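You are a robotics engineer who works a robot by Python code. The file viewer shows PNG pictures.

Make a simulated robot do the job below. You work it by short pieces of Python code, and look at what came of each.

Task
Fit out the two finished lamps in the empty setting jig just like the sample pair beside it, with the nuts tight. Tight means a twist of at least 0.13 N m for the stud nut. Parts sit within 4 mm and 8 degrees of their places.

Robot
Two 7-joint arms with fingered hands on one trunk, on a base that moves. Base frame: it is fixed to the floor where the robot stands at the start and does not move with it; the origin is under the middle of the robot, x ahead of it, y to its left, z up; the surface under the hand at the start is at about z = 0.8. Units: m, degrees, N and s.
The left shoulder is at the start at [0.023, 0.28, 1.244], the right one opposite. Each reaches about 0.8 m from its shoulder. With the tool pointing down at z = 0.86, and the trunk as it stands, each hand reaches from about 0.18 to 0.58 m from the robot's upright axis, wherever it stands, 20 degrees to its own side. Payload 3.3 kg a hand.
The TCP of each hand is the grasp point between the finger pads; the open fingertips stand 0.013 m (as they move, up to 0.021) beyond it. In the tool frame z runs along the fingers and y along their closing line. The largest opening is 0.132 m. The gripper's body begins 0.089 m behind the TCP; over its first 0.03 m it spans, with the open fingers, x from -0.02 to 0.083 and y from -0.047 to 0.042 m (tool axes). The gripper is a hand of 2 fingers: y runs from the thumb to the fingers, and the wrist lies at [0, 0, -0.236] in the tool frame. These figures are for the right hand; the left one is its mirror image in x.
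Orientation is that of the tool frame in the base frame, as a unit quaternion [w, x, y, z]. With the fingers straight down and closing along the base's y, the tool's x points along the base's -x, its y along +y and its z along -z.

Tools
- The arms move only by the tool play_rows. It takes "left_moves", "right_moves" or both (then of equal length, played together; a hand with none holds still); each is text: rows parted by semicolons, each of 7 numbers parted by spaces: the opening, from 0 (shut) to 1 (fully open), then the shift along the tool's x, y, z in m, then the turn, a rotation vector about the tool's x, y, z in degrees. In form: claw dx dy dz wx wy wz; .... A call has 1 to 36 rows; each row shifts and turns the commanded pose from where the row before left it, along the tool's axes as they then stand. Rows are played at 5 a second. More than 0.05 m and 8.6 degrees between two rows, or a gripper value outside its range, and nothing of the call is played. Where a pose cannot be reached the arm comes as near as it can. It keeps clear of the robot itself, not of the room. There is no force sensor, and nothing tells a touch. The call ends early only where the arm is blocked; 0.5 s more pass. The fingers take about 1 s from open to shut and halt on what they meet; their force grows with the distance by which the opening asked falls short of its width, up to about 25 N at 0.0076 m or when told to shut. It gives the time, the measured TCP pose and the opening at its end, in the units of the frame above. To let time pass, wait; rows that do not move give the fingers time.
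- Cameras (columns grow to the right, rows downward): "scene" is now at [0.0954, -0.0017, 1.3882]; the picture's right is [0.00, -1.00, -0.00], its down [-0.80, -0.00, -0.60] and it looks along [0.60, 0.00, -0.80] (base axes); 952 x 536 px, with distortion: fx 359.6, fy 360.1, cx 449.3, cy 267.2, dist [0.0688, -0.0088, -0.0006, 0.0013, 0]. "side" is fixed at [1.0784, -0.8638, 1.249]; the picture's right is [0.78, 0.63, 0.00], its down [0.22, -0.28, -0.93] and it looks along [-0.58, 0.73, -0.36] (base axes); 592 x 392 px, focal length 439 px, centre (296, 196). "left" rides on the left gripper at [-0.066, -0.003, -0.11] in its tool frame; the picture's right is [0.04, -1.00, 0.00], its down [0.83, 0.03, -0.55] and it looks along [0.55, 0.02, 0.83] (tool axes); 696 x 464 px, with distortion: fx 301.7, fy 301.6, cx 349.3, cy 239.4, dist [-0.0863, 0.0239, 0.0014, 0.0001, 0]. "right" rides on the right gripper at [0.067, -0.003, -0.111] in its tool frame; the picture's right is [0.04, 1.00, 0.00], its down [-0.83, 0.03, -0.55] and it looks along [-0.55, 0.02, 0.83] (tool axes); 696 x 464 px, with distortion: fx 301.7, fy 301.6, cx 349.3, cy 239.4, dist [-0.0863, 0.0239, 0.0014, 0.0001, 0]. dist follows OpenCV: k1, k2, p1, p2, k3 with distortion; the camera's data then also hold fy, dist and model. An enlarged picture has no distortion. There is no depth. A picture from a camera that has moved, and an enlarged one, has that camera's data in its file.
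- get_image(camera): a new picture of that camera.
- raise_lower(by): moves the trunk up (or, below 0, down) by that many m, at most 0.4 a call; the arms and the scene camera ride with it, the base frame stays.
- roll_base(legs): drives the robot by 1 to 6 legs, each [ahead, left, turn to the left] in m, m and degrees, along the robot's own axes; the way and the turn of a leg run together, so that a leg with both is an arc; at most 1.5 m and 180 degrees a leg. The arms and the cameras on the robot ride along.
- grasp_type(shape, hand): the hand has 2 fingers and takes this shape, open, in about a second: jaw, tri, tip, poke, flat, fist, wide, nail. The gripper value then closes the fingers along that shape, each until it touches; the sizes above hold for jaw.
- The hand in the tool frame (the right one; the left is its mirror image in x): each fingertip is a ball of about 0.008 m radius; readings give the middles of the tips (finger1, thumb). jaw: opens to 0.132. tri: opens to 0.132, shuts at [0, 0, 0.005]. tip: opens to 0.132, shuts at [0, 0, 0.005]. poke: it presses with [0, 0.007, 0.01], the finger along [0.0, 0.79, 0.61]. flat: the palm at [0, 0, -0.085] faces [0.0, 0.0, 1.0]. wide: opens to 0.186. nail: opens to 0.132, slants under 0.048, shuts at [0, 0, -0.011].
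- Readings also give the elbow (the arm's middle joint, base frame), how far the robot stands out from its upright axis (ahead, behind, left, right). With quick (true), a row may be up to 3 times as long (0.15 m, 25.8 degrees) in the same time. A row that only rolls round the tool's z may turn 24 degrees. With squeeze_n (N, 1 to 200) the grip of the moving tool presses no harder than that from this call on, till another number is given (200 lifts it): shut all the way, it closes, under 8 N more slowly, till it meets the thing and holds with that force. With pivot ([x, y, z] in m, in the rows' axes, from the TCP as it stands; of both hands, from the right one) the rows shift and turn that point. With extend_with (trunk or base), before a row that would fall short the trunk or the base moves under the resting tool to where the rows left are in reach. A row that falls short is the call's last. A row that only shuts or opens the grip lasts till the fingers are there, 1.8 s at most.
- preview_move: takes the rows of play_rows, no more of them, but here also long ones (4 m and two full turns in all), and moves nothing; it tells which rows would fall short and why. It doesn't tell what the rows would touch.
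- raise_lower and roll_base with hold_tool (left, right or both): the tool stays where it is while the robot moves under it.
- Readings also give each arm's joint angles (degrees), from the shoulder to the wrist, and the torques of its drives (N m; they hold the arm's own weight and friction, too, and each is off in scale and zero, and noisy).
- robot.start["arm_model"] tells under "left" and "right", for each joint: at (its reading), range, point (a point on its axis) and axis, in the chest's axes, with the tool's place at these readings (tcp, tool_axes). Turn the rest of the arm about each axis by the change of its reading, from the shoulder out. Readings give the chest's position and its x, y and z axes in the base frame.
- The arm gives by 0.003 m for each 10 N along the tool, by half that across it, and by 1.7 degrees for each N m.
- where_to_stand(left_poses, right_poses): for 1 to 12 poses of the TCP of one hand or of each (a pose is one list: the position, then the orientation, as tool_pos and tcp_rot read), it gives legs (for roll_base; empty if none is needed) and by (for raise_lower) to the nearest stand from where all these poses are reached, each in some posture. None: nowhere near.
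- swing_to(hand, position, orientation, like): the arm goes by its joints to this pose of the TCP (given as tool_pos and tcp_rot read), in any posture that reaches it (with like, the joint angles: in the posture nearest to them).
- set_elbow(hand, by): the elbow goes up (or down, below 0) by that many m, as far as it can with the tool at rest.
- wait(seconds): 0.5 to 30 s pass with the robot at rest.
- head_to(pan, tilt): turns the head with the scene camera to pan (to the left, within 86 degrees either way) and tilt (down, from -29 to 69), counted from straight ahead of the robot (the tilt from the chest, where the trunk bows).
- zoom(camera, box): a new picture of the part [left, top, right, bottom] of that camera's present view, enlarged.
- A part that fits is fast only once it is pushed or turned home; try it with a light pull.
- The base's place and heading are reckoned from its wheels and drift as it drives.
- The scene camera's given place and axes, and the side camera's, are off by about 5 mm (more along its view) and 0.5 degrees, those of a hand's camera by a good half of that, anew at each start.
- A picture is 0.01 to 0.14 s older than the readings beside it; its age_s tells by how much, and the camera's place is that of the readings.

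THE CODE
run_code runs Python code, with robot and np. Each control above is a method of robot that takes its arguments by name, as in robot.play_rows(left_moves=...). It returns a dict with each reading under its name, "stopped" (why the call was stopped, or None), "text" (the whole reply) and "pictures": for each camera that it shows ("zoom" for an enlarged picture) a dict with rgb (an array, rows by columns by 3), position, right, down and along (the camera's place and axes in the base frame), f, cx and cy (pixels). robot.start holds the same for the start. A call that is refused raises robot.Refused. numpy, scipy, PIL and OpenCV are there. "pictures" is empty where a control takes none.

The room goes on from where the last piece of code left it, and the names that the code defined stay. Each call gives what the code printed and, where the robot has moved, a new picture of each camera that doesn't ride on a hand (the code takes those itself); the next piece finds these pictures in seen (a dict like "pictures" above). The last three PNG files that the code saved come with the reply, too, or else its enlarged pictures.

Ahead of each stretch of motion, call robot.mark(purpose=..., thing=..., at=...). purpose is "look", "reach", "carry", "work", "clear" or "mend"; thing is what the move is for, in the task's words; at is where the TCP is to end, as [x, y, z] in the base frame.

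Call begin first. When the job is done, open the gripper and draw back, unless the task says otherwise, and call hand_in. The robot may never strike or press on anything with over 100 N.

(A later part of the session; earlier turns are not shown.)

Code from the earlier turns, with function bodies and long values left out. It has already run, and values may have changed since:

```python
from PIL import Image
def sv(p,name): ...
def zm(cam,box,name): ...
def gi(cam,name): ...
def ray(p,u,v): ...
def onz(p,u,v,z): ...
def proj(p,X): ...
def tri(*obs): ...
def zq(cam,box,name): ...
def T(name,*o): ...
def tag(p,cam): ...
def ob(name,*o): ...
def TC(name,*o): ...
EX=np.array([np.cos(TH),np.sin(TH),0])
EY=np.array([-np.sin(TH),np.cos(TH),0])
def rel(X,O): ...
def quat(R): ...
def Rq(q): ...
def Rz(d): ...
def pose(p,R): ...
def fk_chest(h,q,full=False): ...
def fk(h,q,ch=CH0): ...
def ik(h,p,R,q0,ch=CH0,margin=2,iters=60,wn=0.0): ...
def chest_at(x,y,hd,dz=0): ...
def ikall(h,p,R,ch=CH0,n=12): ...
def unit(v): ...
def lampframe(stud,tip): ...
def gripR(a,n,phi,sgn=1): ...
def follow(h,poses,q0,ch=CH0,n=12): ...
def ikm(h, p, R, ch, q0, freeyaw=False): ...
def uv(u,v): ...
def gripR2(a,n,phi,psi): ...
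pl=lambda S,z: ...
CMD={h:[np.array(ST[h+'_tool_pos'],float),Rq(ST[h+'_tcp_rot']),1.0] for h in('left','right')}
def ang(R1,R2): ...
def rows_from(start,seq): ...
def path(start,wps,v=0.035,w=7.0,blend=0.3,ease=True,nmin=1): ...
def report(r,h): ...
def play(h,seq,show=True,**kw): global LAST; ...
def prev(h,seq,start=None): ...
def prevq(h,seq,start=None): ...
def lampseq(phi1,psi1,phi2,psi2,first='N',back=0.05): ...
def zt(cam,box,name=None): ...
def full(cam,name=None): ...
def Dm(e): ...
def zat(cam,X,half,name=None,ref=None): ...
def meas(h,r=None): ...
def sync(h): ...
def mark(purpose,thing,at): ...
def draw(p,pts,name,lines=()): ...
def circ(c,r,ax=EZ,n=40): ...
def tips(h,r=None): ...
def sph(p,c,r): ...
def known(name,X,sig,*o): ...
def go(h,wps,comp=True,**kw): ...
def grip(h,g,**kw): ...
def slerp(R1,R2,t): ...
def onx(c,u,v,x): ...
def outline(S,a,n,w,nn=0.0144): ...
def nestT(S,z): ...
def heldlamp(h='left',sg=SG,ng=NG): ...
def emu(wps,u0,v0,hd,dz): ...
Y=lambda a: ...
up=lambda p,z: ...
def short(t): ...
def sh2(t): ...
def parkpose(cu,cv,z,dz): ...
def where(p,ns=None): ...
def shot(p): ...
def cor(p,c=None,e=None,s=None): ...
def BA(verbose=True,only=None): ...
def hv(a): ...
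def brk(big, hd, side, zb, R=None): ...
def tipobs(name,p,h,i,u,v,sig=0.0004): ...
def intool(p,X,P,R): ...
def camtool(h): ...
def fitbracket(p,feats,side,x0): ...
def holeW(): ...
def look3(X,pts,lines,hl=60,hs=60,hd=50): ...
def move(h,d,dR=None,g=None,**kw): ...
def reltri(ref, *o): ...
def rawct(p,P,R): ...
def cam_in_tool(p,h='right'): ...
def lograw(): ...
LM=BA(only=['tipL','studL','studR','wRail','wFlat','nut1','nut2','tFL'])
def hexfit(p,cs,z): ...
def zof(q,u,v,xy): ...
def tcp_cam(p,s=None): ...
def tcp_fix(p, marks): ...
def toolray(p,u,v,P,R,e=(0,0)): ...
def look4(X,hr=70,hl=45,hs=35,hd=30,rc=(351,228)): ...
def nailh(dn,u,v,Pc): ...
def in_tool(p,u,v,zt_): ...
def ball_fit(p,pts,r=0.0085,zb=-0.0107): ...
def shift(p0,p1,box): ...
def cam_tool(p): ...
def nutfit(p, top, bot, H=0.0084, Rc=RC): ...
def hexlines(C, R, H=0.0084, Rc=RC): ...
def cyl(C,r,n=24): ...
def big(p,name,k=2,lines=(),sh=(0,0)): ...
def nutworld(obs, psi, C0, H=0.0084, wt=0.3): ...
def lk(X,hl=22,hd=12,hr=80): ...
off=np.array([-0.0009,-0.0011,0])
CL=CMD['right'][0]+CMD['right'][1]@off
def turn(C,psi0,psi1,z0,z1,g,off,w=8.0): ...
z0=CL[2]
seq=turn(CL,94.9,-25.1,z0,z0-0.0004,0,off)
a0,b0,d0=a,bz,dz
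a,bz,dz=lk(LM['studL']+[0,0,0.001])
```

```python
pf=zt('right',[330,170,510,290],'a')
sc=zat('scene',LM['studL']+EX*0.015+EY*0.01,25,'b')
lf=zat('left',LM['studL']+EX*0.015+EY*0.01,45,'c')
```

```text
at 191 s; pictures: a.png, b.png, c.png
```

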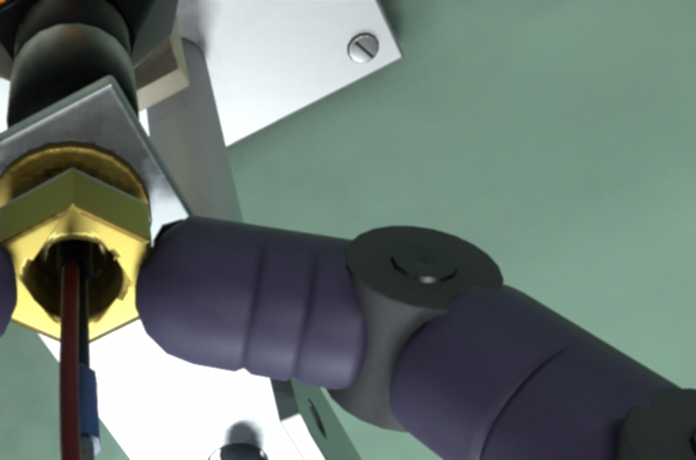

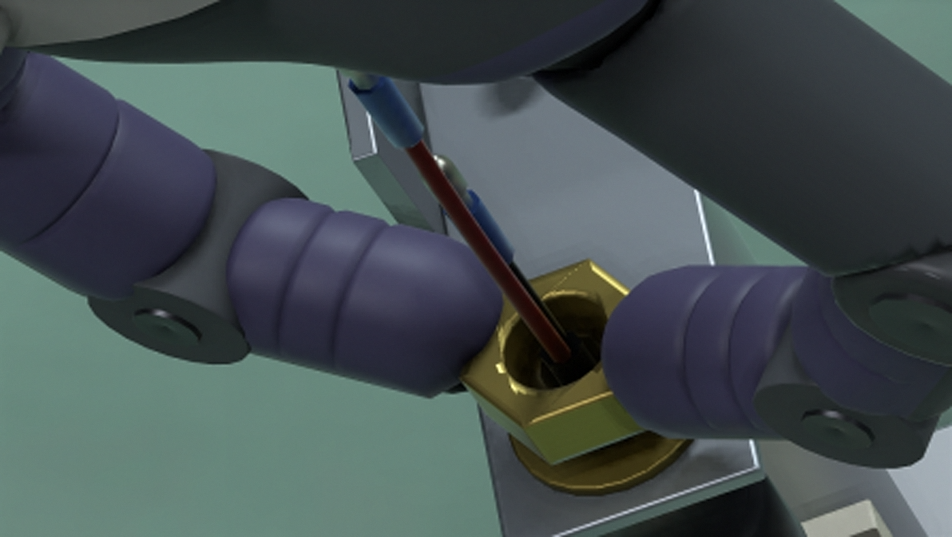

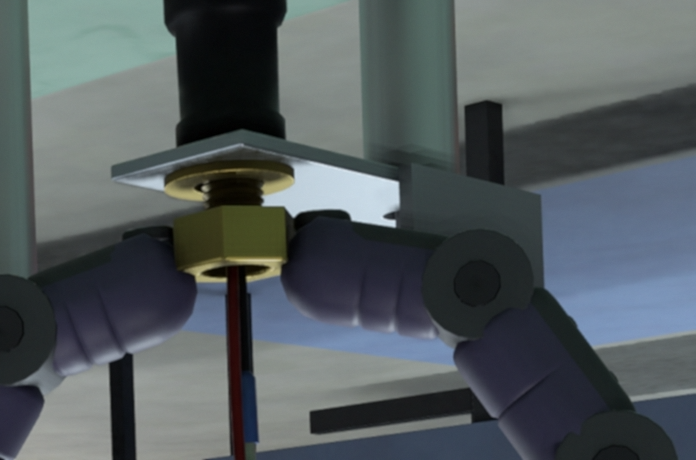

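```python
K,res_=tri((cor(pf),424,262),(cor(sc),167,325),(cor(lf),477,283)); print(K,res_)
Pc,Rc_=tcp_cam(pf,np.zeros(6)); print('in tool',Rc_.T@(K-Pc)*1000,'tcp',Pc)
qt=cam_tool(pf)
def inplane(q,u,v,ax,val):
    d=q['along']+q['right']*(u-q['cx'])/q['f']+q['down']*(v-q['cy'])/q['f']; o=q['position']; return (o+d*(val-o[ax])/d[ax])*1000
for xx in (0.010,0.011,0.012): print(xx,inplane(qt,424,264,0,xx),inplane(qt,347,257,0,xx-.001),inplane(qt,503,280,0,xx-.001))
# flange's near top corners in the tool frame
for uv_ in [(281,420),(297,414)]:
    Y_=onz(cor(pf,s=np.zeros(6)),*uv_,0.966); print(Rc_.T@(Y_-Pc)*1000)
NX2=nutfit(a,{0:(338,208),1:(427,250),5:(250,252)},{0:(336,166),1:(424,206),5:(254,211)})
```

```text
[0.5785 0.0705 0.9684] [0.001339900243019609, 0.0011921812805070137, 0.000367287990096278]
in tool [  9.3416  34.2007 -15.4315] tcp [0.5724 0.0355 0.953 ]
0.01 [ 10.      32.4875 -19.051 ] [  9.      25.4639 -16.6699] [  9.      40.3444 -19.959 ]
0.011 [ 11.      31.8791 -20.5908] [ 10.      24.98   -18.2234] [ 10.      39.6177 -21.4588]
0.012 [ 12.      31.2707 -22.1306] [ 11.      24.4961 -19.7769] [ 11.      38.891  -22.9587]
[-16.1141  22.7945 -13.0924]
[-15.1271  24.5173 -13.0936]
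nut bottom centre mm [-1.3393 -1.7399  1.0194] rot [ 0.2398 -1.1072 -3.4564] res [-0.6 -1.   0.5 -0.1 -0.2  1.7  1.3 -0.6 -1.5  0.7  0.5 -0.7]
at 191 s; pictures: none, as the robot has not moved
```

```python
gO=0.025/0.132
def roll(P,psi0,psi1,g):
    D=psi1-psi0; n=max(1,int(np.ceil((abs(D)-0.01)/23.5)))
    w=np.ones(n)
    if abs(D)>60:
        n=int(np.ceil(abs(D)/23.5+0.72)); w=np.ones(n); w[0]=0.75; w[-1]=0.53
    s=np.cumsum(w)/w.sum()
    return [(P.copy(),Y(psi0+D*t),g) for t in s]
def psi_of(R): return np.degrees(np.arctan2(-R[0,1],R[1,1]))
PL=np.array([0.5707,0.0364,0.9495]); A0,A1=96.4,-27.6
P,R,_=CMD['right']
seq=[(P.copy(),R,gO),(PL.copy(),R,gO)]+roll(PL,-25.1,A0,gO)
print(rows_from(CMD['right'],seq)); print(prevq('right',seq))
r=play('right',seq,squeeze_n=8)
a,bz,dz=lk(LM['studL']+[0,0,0.001])
```

```text
0.1894 0.000000 0.000000 0.000000 0.0000 0.0000 0.0000; 0.1894 -0.000980 -0.001601 0.002610 0.0000 0.0000 0.0000; 0.1894 0.000000 0.000000 0.000000 0.0000 0.0000 -17.2585; 0.1894 0.000000 0.000000 0.000000 0.0000 0.0000 -23.0114; 0.1894 0.000000 0.000000 0.000000 0.0000 0.0000 -23.0114; 0.1894 0.000000 0.000000 0.000000 0.0000 0.0000 -23.0114; 0.1894 0.000000 0.000000 0.000000 0.0000 0.0000 -23.0114; 0.1894 0.000000 0.000000 0.000000 0.0000 0.0000 -12.1960
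every row is in reach
right t 193.5 stopped None pos [0.5713 0.0352 0.9511] err mm [ 0.6 -1.2  1.6] rot err [-0.24 -0.09  0.25] width 0.0245
   q [94.7, 7.9, -126.2, 76.8, -56.1, 12.0, 14.1] tau [14.8, -0.44, 4.0, -1.74, -0.11, 0.05, 0.09] tips [[-0.0001, 0.0201, -0.0107], [0.0, -0.0208, -0.0121]]
at 194 s; pictures: scene, side, b.png, a.png
```

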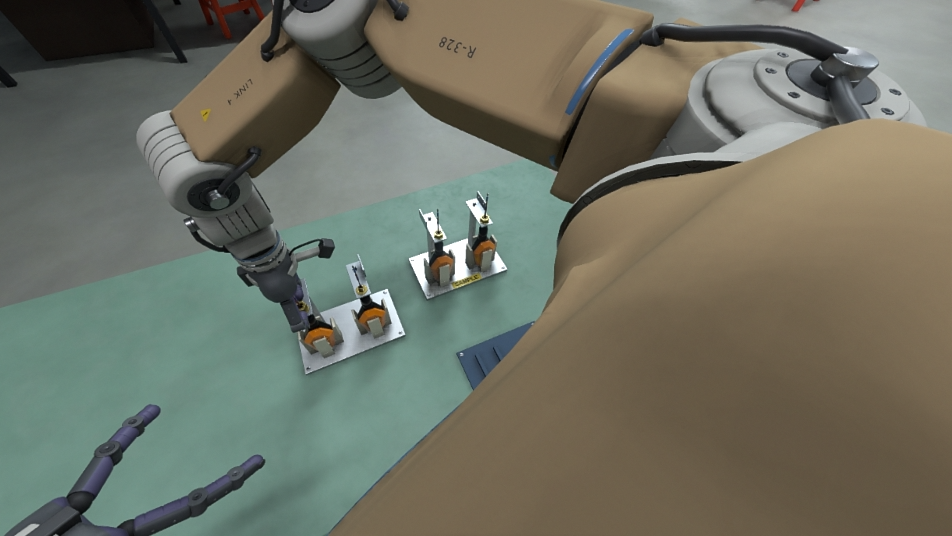

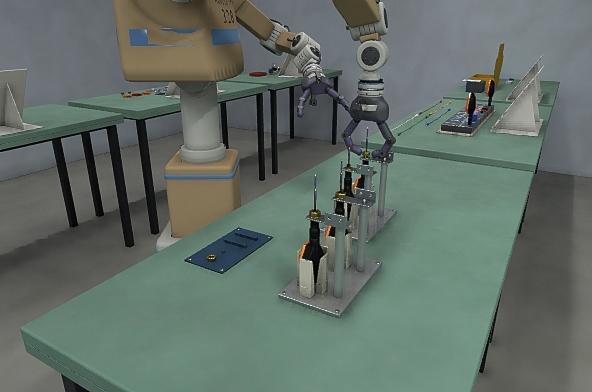

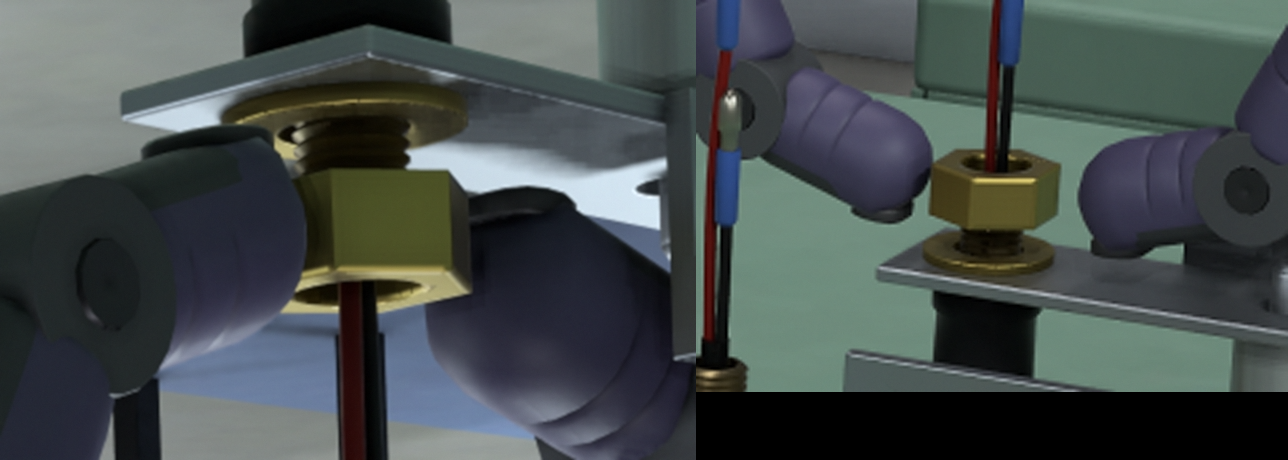

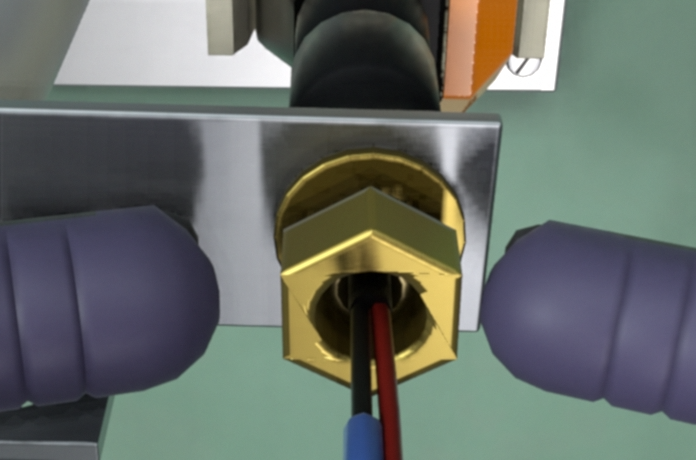

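```python
NX2=nutfit(a,{0:(372,230),1:(461,278),2:(456,358),4:(284,355),5:(281,274)},{0:(372,187),1:(457,230),5:(284,230)},H=0.008,Rc=0.0097)
print(CMD['right'][1]@NX2[:3]*1000)
```

```text
nut bottom centre mm [-1.0842  1.3338 -3.0109] rot [-0.9259  0.7024 -2.0143] res [-0.1  1.2  0.2 -1.8 -0.3  0.5 -0.5  1.3  0.1  0.1 -0.3 -0.2 -0.6  0.4  1.6 -1.5]
[-1.4464  0.9288  3.0109]
at 194 s; pictures: none, as the robot has not moved
```

```python
PL=PL+[-0.0013,0.0013,0]
seq=[(PL.copy(),Y(A0),gO),(PL.copy(),Y(A0),0)]+roll(PL,A0,A1,0)
b0=bz
r=play('right',seq)
a,bz,dz=lk(LM['studL']+[0,0,0.001])
```

```text
right t 196.2 stopped None pos [0.569  0.0353 0.9499] err mm [-0.4 -2.4  0.4] rot err [-0.31  0.2  -0.05] width 0.0124
   q [86.9, 11.5, -108.6, 73.0, -70.7, 2.5, 129.6] tau [15.41, -0.34, 5.07, -0.51, 0.31, 0.17, 0.01] tips [[-0.0009, 0.0138, -0.0116], [-0.0005, -0.0151, -0.012]]
at 196 s; pictures: scene, side, b.png, a.png
```

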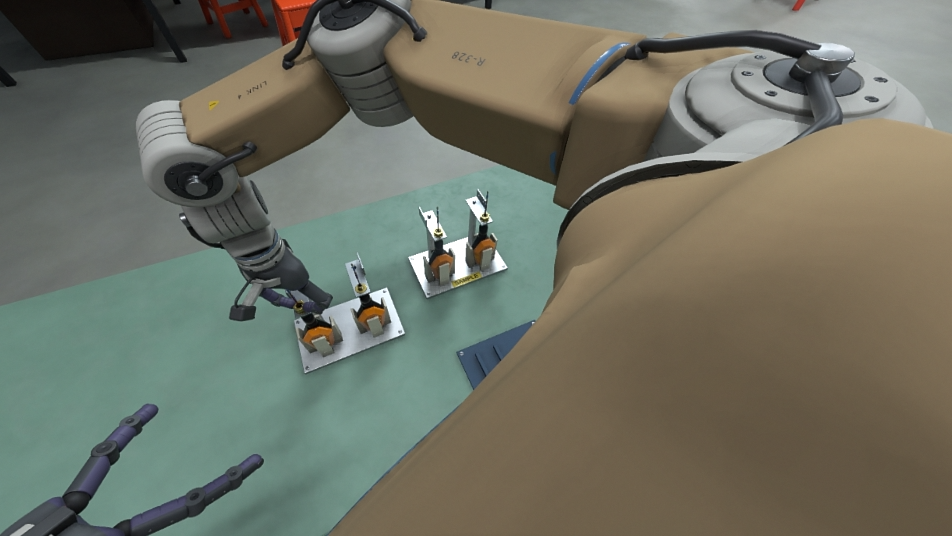

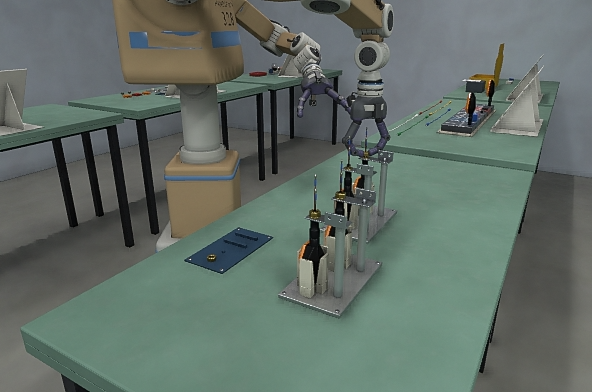

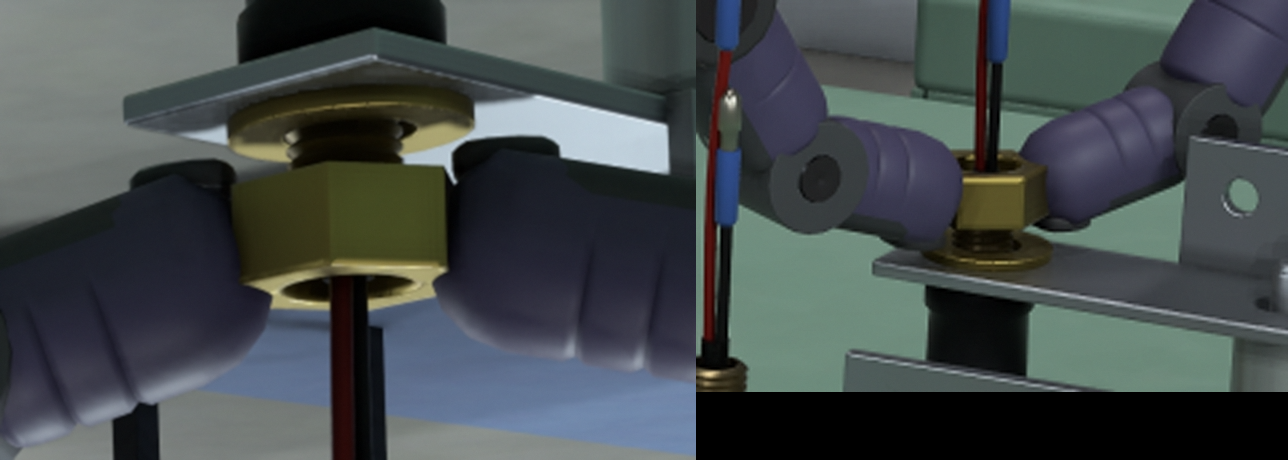

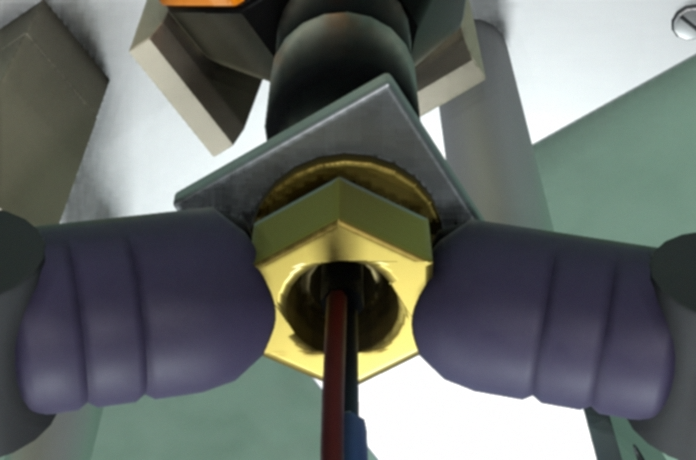

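```python
PL=PL+[0.0004,-0.0008,0]
def cycle(Pn,A0,A1,sq=8,g=None):
    g=g or gO
    P,R,_=CMD['right']; ps=psi_of(R); ps=ps+360*round((A1-ps)/360)
    seq=[(P.copy(),R,g)]
    if np.linalg.norm(Pn-P)>1e-6: seq+=[(Pn.copy(),R,g)]
    seq+=roll(Pn,ps,A0,g)+[(Pn.copy(),Y(A0),0)]+roll(Pn,A0,A1,0)
    return play('right',seq,squeeze_n=sq)
def strip(ims,name):
    W=Image.new('RGB',(sum(i.shape[1] for i in ims[0]),sum(max(i.shape[0] for i in row) for row in ims))); y=0
    for row in ims:
        x=0
        for i in row: W.paste(Image.fromarray(i),(x,y)); x+=i.shape[1]
        y+=max(i.shape[0] for i in row)
    W.save(name)
rowsI=[]
for i in range(3):
    r=cycle(PL,A0,A1)
    a,bz,dz=lk(LM['studL']+[0,0,0.001]); rowsI.append([bz['rgb'][:330,60:640],dz['rgb'][:330,60:520],a['rgb'][70:400,130:560]])
    if r['stopped'] or abs(r['right_torques'][-1] if 'right_torques' in r else 0)>0.2: break
import os
for f in('a.png','b.png'): os.remove(f)
strip(rowsI,'s.png'); print([k for k in r.keys()])
```

```text
right t 201.2 stopped None pos [0.5695 0.0345 0.9496] err mm [-0.3 -2.4  0.1] rot err [-0.34  0.09 -0.16] width 0.0136
   q [86.8, 11.7, -108.5, 73.3, -70.8, 2.2, 129.9] tau [15.18, 0.25, 4.99, -0.33, -0.09, 0.01, 0.06] tips [[0.001, 0.0138, -0.0103], [-0.0004, -0.0154, -0.0123]]
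right t 206.3 stopped None pos [0.5697 0.0343 0.9491] err mm [-0.1 -2.6 -0.4] rot err [-0.06  0.26 -0.16] width 0.0127
   q [86.7, 12.1, -108.2, 73.5, -70.8, 2.2, 129.6] tau [14.27, -0.68, 4.66, -0.76, 0.03, -0.02, 0.08] tips [[-0.0004, 0.0126, -0.0106], [-0.0004, -0.0154, -0.0123]]
right t 211.4 stopped None pos [0.5705 0.0343 0.9501] err mm [ 0.7 -2.6  0.6] rot err [ 0.05  0.23 -0.02] width 0.0128
   q [87.7, 12.1, -109.5, 74.4, -70.0, 3.0, 130.3] tau [14.99, -0.51, 4.81, -0.89, -0.13, 0.06, 0.02] tips [[-0.0004, 0.0126, -0.0106], [0.0003, -0.0155, -0.0119]]
['stopped', 'text', 'time_s', 'left_tool_pos', 'left_tcp_rot', 'left_width', 'left_shape', 'left_fingertips', 'left_joint angles', 'left_joint torques', 'left_elbow', 'right_tool_pos', 'right_tcp_rot', 'right_width', 'right_shape', 'right_fingertips', 'right_joint angles', 'right_joint torques', 'right_elbow', "right joints allow a turn about the tool's z of", 'trunk travel left (down, up)', 'robot x, y, heading', 'stands out', 'chest position', 'chest axes', 'head pan, tilt', 'pictures']
at 211 s; pictures: scene, side, s.png
```

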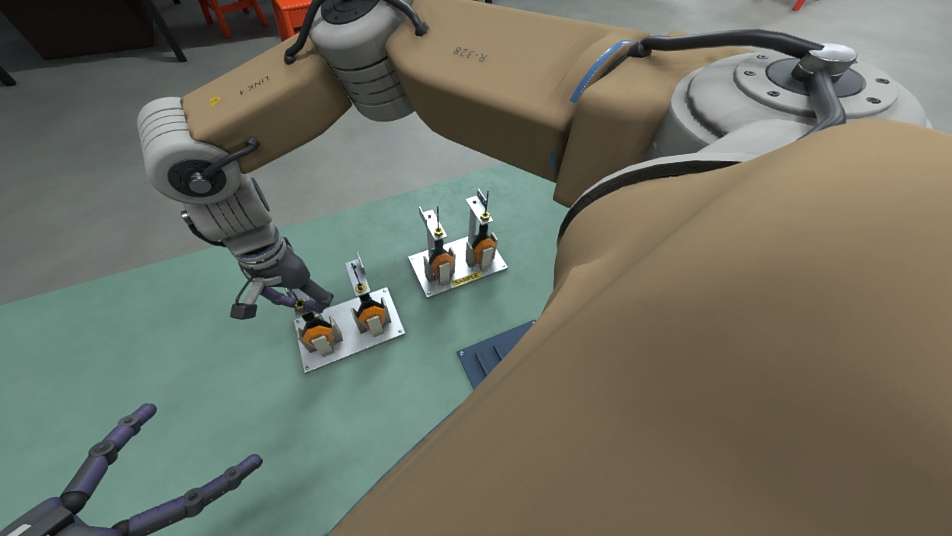

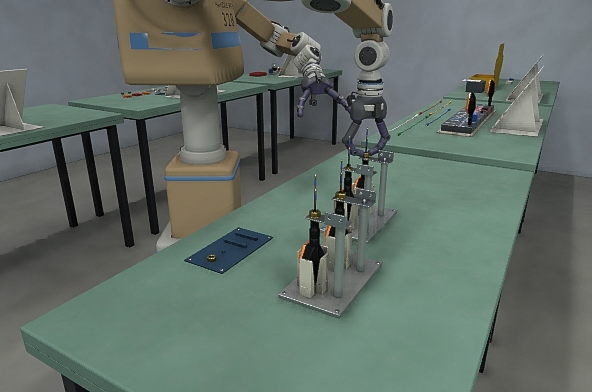

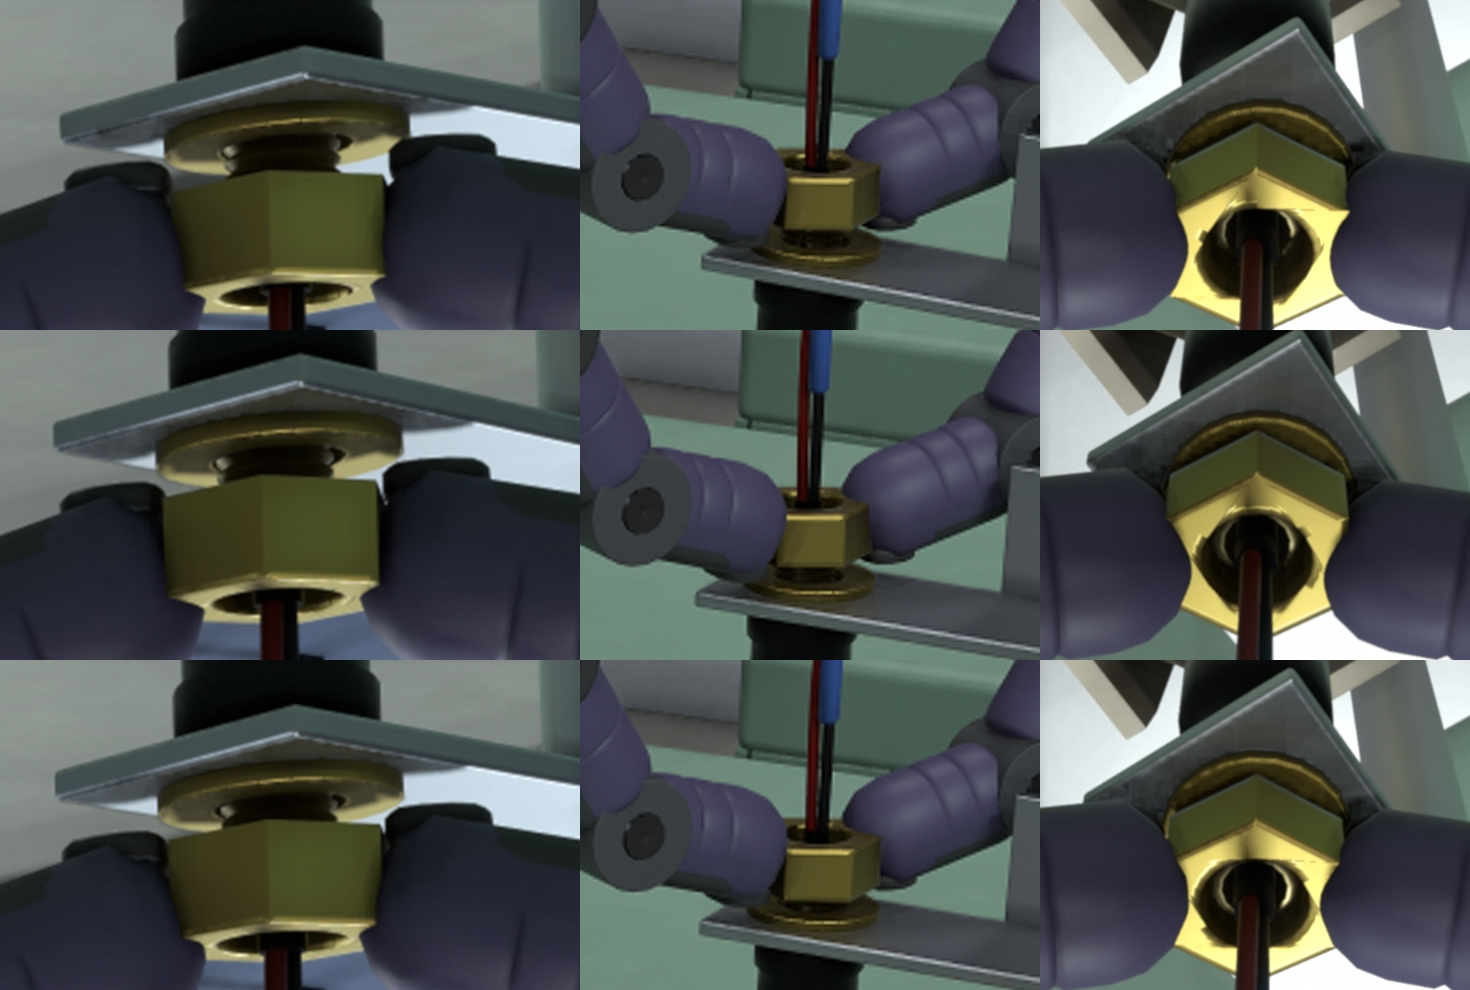

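```python
rowsI=[]
for i in range(6):
    if i==2: PL=PL+[0,0,-0.001]
    r=cycle(PL,A0,A1)
    a,bz,dz=lk(LM['studL']+[0,0,0.001]); rowsI.append([bz['rgb'][:330,60:640],dz['rgb'][:330,60:520],a['rgb'][70:400,130:560]])
    if r['stopped'] or abs(r['right_joint torques'][-1])>0.17: break
for f in('a.png','b.png'): os.remove(f)
strip(rowsI[-3:],'s.png'); print(r['text'])
```

```text
right t 216.3 stopped None pos [0.569  0.0344 0.9493] err mm [-0.8 -2.5 -0.2] rot err [ 0.08  0.34 -0.16] width 0.0128
   q [86.4, 12.1, -107.5, 73.1, -71.3, 1.9, 129.1] tau [15.15, -0.05, 4.9, -0.49, -0.04, 0.03, 0.07] tips [[-0.0004, 0.0126, -0.0106], [0.0003, -0.0155, -0.0119]]
right t 221.2 stopped None pos [0.5687 0.0357 0.9492] err mm [-1.1 -1.2 -0.3] rot err [ 0.11 -0.02 -0.16] width 0.0133
   q [85.2, 12.2, -106.7, 73.0, -71.4, 0.3, 128.9] tau [15.52, 0.12, 4.8, -0.04, 0.02, 0.03, 0.01] tips [[-0.0004, 0.0126, -0.0106], [-0.0004, -0.0147, -0.0129]]
right t 226.0 stopped None pos [0.5694 0.0348 0.9483] err mm [-0.4 -2.1 -0.2] rot err [-0.2   0.17 -0.16] width 0.0134
   q [86.7, 11.7, -108.5, 73.2, -70.7, 2.1, 129.6] tau [14.45, 0.13, 4.72, -0.6, -0.06, 0.04, 0.05] tips [[0.0001, 0.0137, -0.0111], [-0.0004, -0.0147, -0.0129]]
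right t 231.1 stopped None pos [0.5691 0.0343 0.9482] err mm [-0.7 -2.6 -0.3] rot err [-0.06  0.26  0.2 ] width 0.0119
   q [85.9, 11.9, -107.9, 72.6, -70.8, 1.6, 128.7] tau [14.94, -0.6, 4.79, -0.7, -0.13, 0.08, 0.08] tips [[0.0001, 0.0137, -0.0111], [-0.0004, -0.0147, -0.0129]]
right t 236.0 stopped None pos [0.5694 0.0344 0.9488] err mm [-0.4 -2.5  0.3] rot err [-0.09  0.15  0.09] width 0.013
   q [86.6, 12.0, -107.9, 73.4, -71.1, 1.9, 129.3] tau [14.9, 0.17, 4.95, -0.76, -0.08, 0.0, 0.07] tips [[0.0001, 0.0137, -0.0111], [-0.0004, -0.0147, -0.0129]]
right t 240.9 stopped None pos [0.5686 0.0353 0.9484] err mm [-1.2 -1.6 -0.1] rot err [-0.2   0.17  0.32] width 0.0125
   q [86.0, 12.1, -106.7, 73.1, -72.0, 1.0, 128.7] tau [14.08, -0.6, 4.39, -0.47, -0.12, 0.17, 0.11] tips [[0.0007, 0.0131, -0.0107], [-0.0004, -0.0147, -0.0129]]
time_s: 240.9
left_tool_pos: [0.3848, 0.1288, 1.0231]
left_tcp_rot: [0.159, 0.826, -0.288, 0.457]
left_width: 0.132
left_shape: jaw
left_fingertips: [[0.0006, 0.0743, 0.0053], [0.0002, -0.0754, 0.0052]]
left_joint angles: [47.9, 44.0, -73.8, 115.3, -31.6, -9.2, -33.3]
left_joint torques: [6.98, 0.97, 7.18, 2.76, 0.79, 0.45, -0.06]
left_elbow: [-0.0018, 0.3686, 1.1995]
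right_tool_pos: [0.5711, 0.0288, 0.9485]
right_tcp_rot: [-0.001, 0.242, 0.97, -0.002]
right_width: 0.0125
right_shape: nail
right_fingertips: [[0.0007, 0.0131, -0.0107], [-0.0004, -0.0147, -0.0129]]
right_joint angles: [86.0, 12.1, -106.7, 73.1, -72.0, 1.0, 128.7]
right_joint torques: [14.08, -0.6, 4.39, -0.47, -0.12, 0.17, 0.11]
right_elbow: [0.573, -0.1644, 1.3199]
right joints allow a turn about the tool's z of: [50.0, -320.0]
trunk travel left (down, up): [-0.631, 0.13]
robot x, y, heading: [0.1345, -0.1137, 38.8]
stands out: [0.495, 0.3, 0.53, 0.385]
chest position: [0.1386, -0.11, 1.3478]
chest axes: [[0.7789, 0.6271, -0.0068], [-0.6272, 0.7789, -0.0005], [0.005, 0.0047, 1.0]]
head pan, tilt: [-55.0, 55.0]
at 241 s; pictures: scene, side, s.png
```

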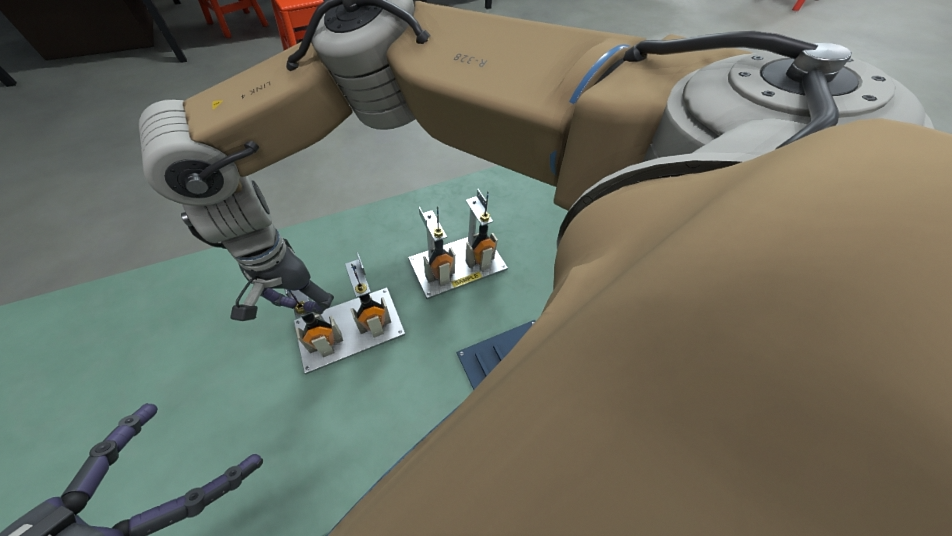

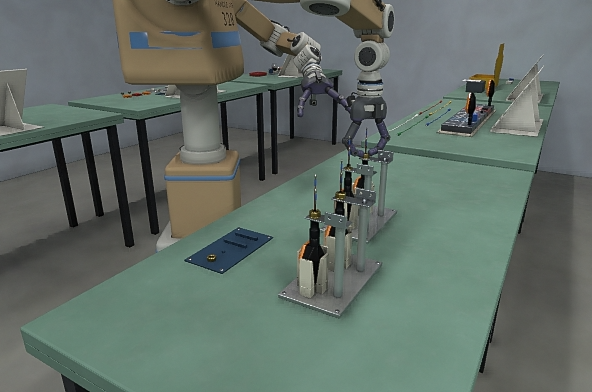

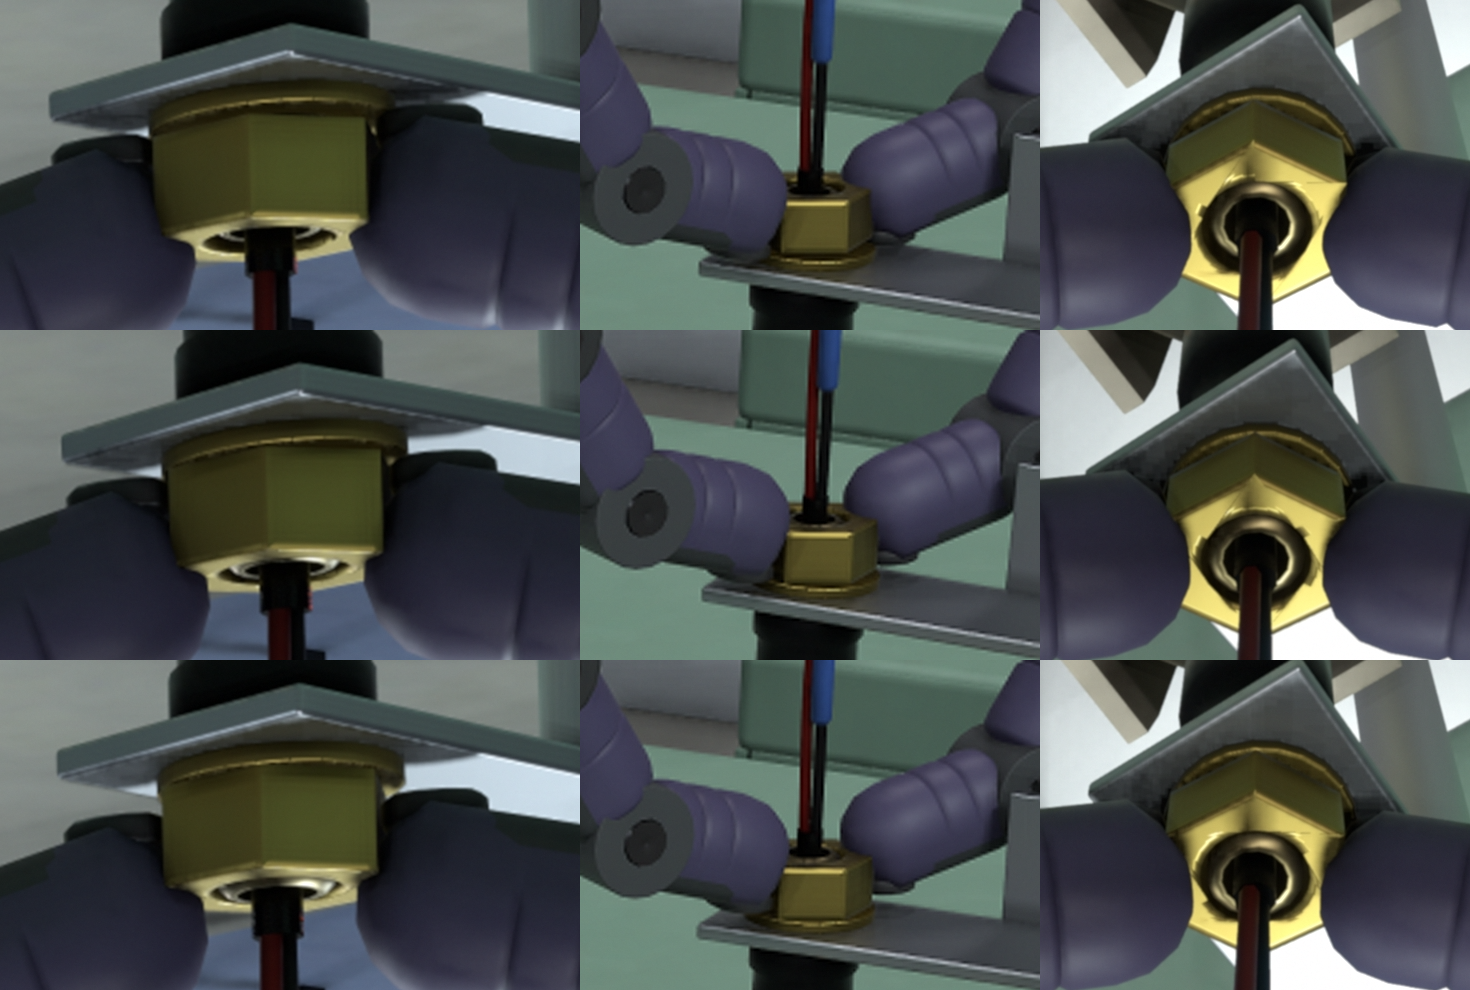

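```python
g_=robot.get_image(camera='right'); print([k for k in g_.keys()]); print(g_['text'][:600])
s1=zat('left',LM['sNutL']-[0,0,0.005],12); s2=zat('side',LM['sNutR']-[0,0,0.005],14); s3=zat('left',LM['studL']-[0,0,0.005],18); s4=zat('side',LM['studL']-[0,0,0.005],8)
strip([[s1['rgb'],s2['rgb']],[s3['rgb'],s4['rgb']]],'s.png')
```

```text
['stopped', 'text', 'taken', 'pictures']
taken
at 241 s; pictures: s.png
```

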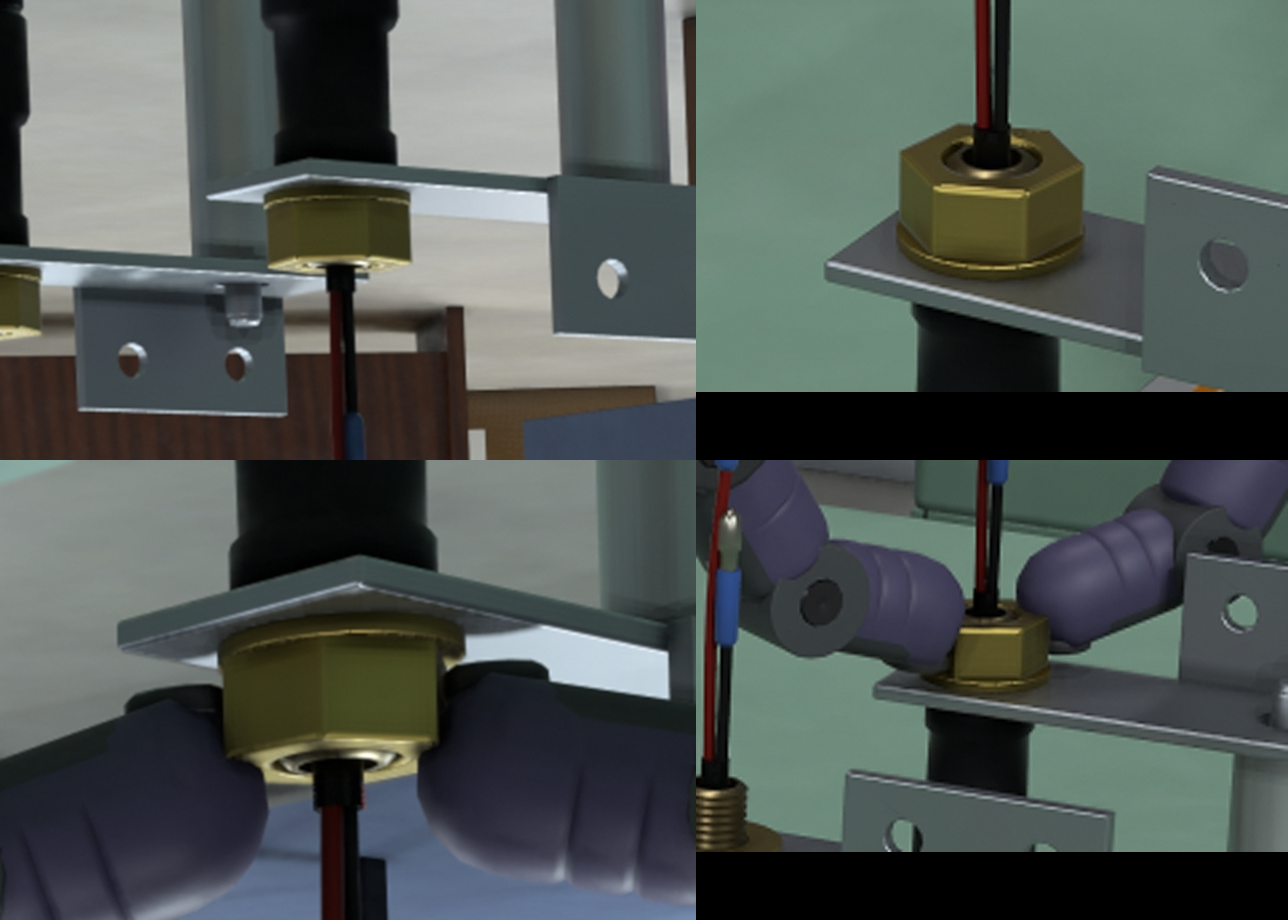

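```python
def t7(r): return r['right_joint torques'][-1]
PL=PL+[0.0003,0,-0.001]
P,R,_=CMD['right']
seq=[(P.copy(),R,gO),(PL.copy(),R,gO)]+roll(PL,A1,A0,gO)+[(PL.copy(),Y(A0),0)]
r=play('right',seq,squeeze_n=15)
rowsI=[]
def snap(X):
    a,bz,dz=lk(X); rowsI.append([bz['rgb'][:330,60:640],dz['rgb'][:330,60:520],a['rgb'][70:400,130:560]]); return a,bz,dz
XL=LM['studL']+[0,0,0.001]
a,bz,dz=snap(XL)
ps=A0
for i in range(2):
    r=play('right',roll(PL,ps,ps-15,0)); ps-=15
    a,bz,dz=snap(XL)
    if t7(r)>0.22: break
for f in('a.png','b.png'): os.remove(f)
strip(rowsI[-3:],'s.png')
```

```text
right t 244.9 stopped None pos [0.5691 0.0353 0.9477] err mm [-1.  -1.6  0.2] rot err [-0.34  0.15  0.01] width 0.0128
   q [95.4, 7.5, -127.4, 77.4, -55.1, 12.6, 15.3] tau [15.61, 0.22, 4.08, -1.64, -0.11, 0.04, 0.03] tips [[-0.0002, 0.0137, -0.0116], [-0.0004, -0.0147, -0.0129]]
right t 245.5 stopped None pos [0.5692 0.0354 0.9479] err mm [-0.9 -1.5  0.4] rot err [-0.16  0.02  0.09] width 0.0122
   q [93.8, 8.8, -123.7, 76.9, -58.2, 10.5, 28.0] tau [14.77, -0.23, 4.0, -1.91, -0.16, -0.2, 0.1] tips [[-0.0008, 0.013, -0.0108], [-0.0004, -0.0147, -0.0129]]
right t 246.1 stopped None pos [0.5691 0.0352 0.9479] err mm [-1.  -1.7  0.4] rot err [-0.22  0.14 -0.  ] width 0.0121
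   q [92.0, 9.7, -120.0, 75.9, -61.4, 8.6, 41.1] tau [14.48, 0.58, 3.89, -1.56, -0.25, -0.09, 0.07] tips [[-0.0008, 0.013, -0.0108], [-0.0004, -0.0147, -0.0129]]
at 246 s; pictures: scene, side, s.png
```

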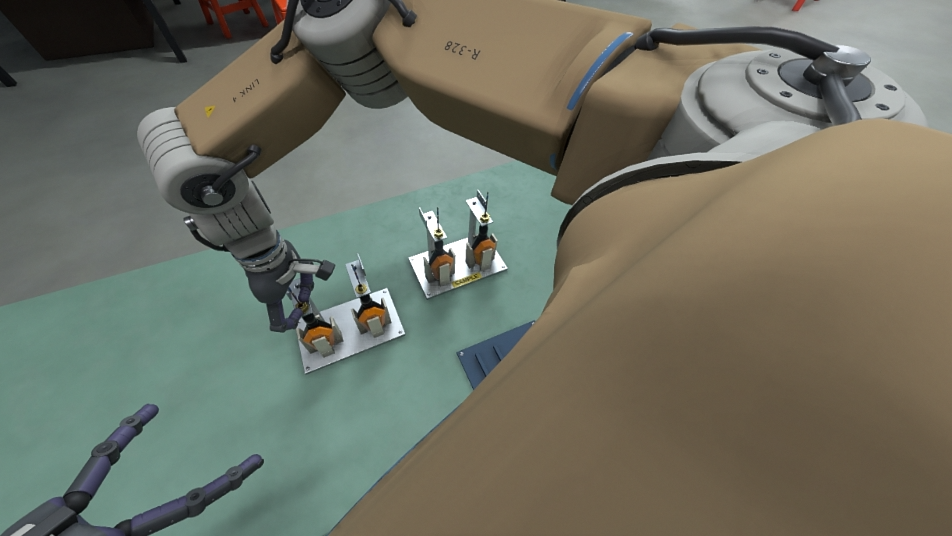

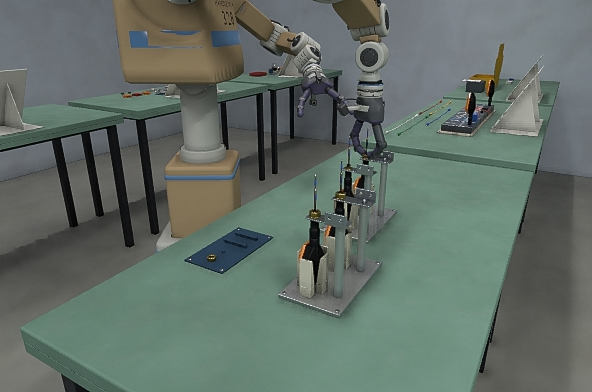

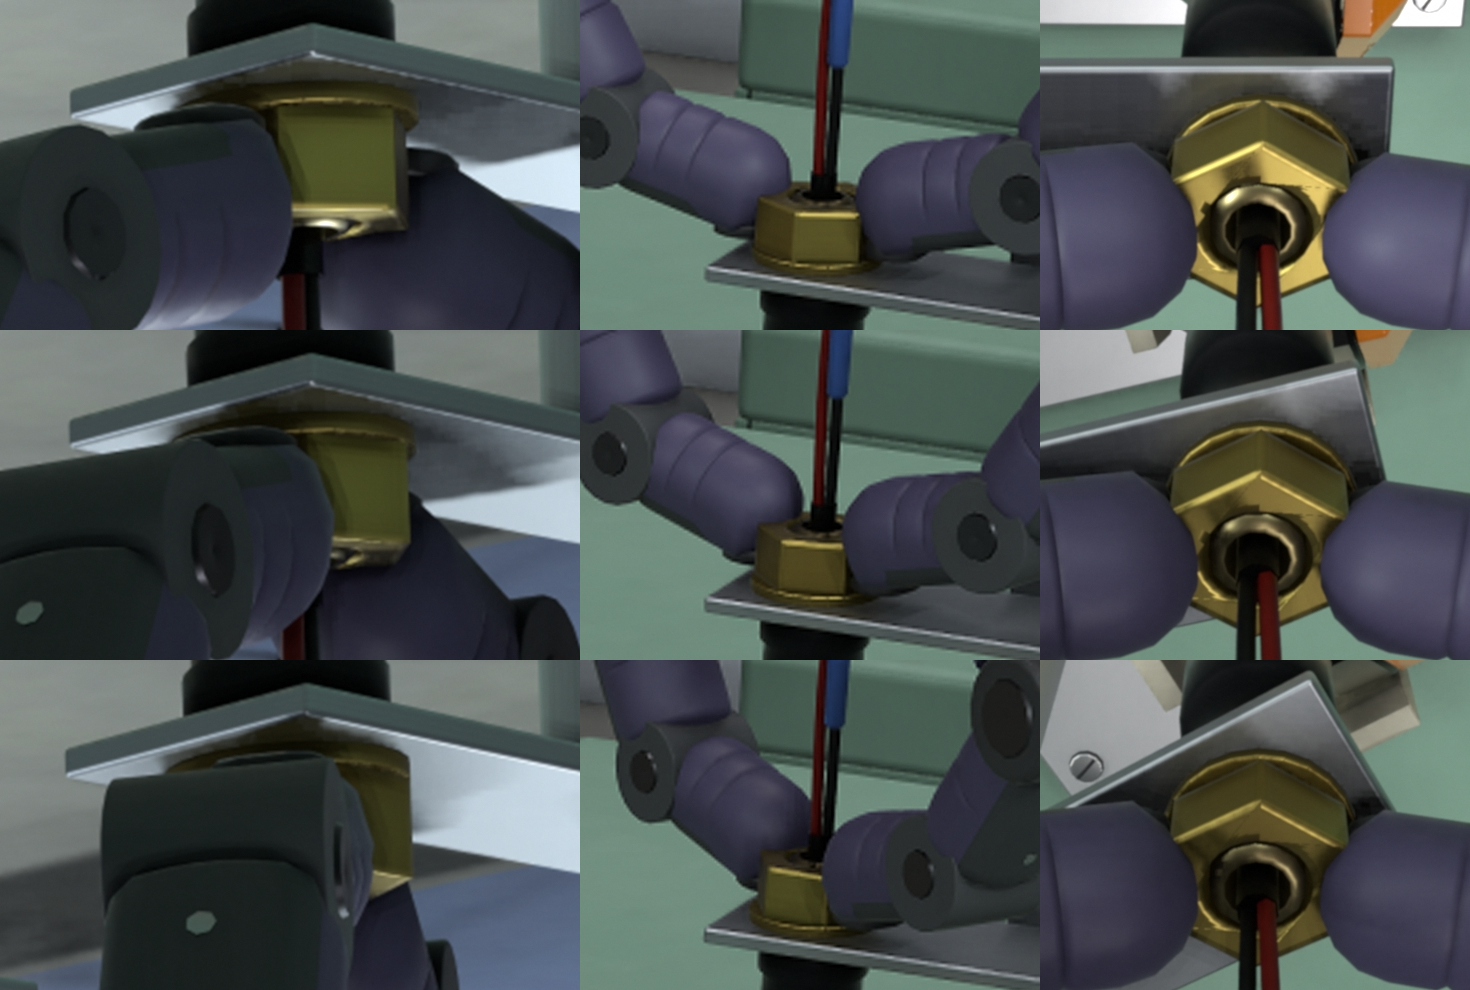

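```python
rowsI=[]
while ps-15>=A1-0.1:
    r=play('right',roll(PL,ps,ps-15,0)); ps-=15
    a,bz,dz=snap(XL)
    if t7(r)>0.2 or r['stopped']: break
print(ps)
for f in('a.png','b.png'): os.remove(f)
strip(rowsI[-3:],'s.png')
```

```text
right t 246.7 stopped None pos [0.5688 0.0353 0.9478] err mm [-1.3 -1.6  0.3] rot err [-0.26  0.27  0.16] width 0.0122
   q [90.2, 10.3, -116.5, 74.8, -64.4, 6.8, 54.0] tau [14.46, 0.41, 4.04, -0.96, -0.22, -0.06, 0.06] tips [[-0.0008, 0.013, -0.0108], [-0.0004, -0.0147, -0.0129]]
right t 247.4 stopped None pos [0.5698 0.0362 0.9483] err mm [-0.3 -0.7  0.8] rot err [0.11 0.05 0.08] width 0.0122
   q [88.5, 11.2, -112.8, 74.2, -67.0, 4.4, 67.3] tau [14.86, 0.43, 4.27, -0.73, 0.04, -0.18, 0.05] tips [[-0.0008, 0.013, -0.0108], [-0.0004, -0.0147, -0.0129]]
right t 248.1 stopped None pos [0.5699 0.0358 0.9482] err mm [-0.2 -1.1  0.7] rot err [-0.14  0.1  -0.05] width 0.0122
   q [86.8, 11.6, -109.4, 73.0, -69.8, 2.5, 80.6] tau [14.65, -0.29, 4.36, -1.09, 0.04, -0.16, 0.12] tips [[-0.0008, 0.013, -0.0108], [-0.0004, -0.0147, -0.0129]]
right t 248.7 stopped None pos [0.5705 0.0346 0.9471] err mm [ 0.4 -2.3 -0.4] rot err [-0.24  0.11 -0.05] width 0.0122
   q [85.1, 12.0, -106.0, 72.1, -72.3, 0.4, 94.0] tau [14.15, 0.57, 4.39, -0.83, -0.28, -0.11, 0.16] tips [[-0.0008, 0.013, -0.0108], [-0.0004, -0.0147, -0.0129]]
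right t 249.2 stopped None pos [0.5701 0.0351 0.9471] err mm [ 0.  -1.8 -0.4] rot err [-0.34  0.15  0.27] width 0.0122
   q [87.4, 11.6, -108.8, 73.4, -70.8, 2.8, 110.6] tau [14.6, -0.66, 4.36, -0.3, 0.28, 0.2, 0.2] tips [[-0.0002, 0.0138, -0.0103], [-0.0004, -0.0147, -0.0129]]
right t 249.8 stopped None pos [0.5702 0.035  0.9473] err mm [ 0.1 -1.9 -0.2] rot err [-0.32  0.19  0.43] width 0.0121
   q [88.0, 11.8, -109.2, 73.9, -70.6, 3.4, 125.8] tau [14.06, 0.46, 4.55, -0.94, -0.07, 0.12, 0.24] tips [[-0.0002, 0.0138, -0.0103], [-0.0004, -0.0147, -0.0129]]
-23.599999999999994
at 250 s; pictures: scene, side, s.png
```

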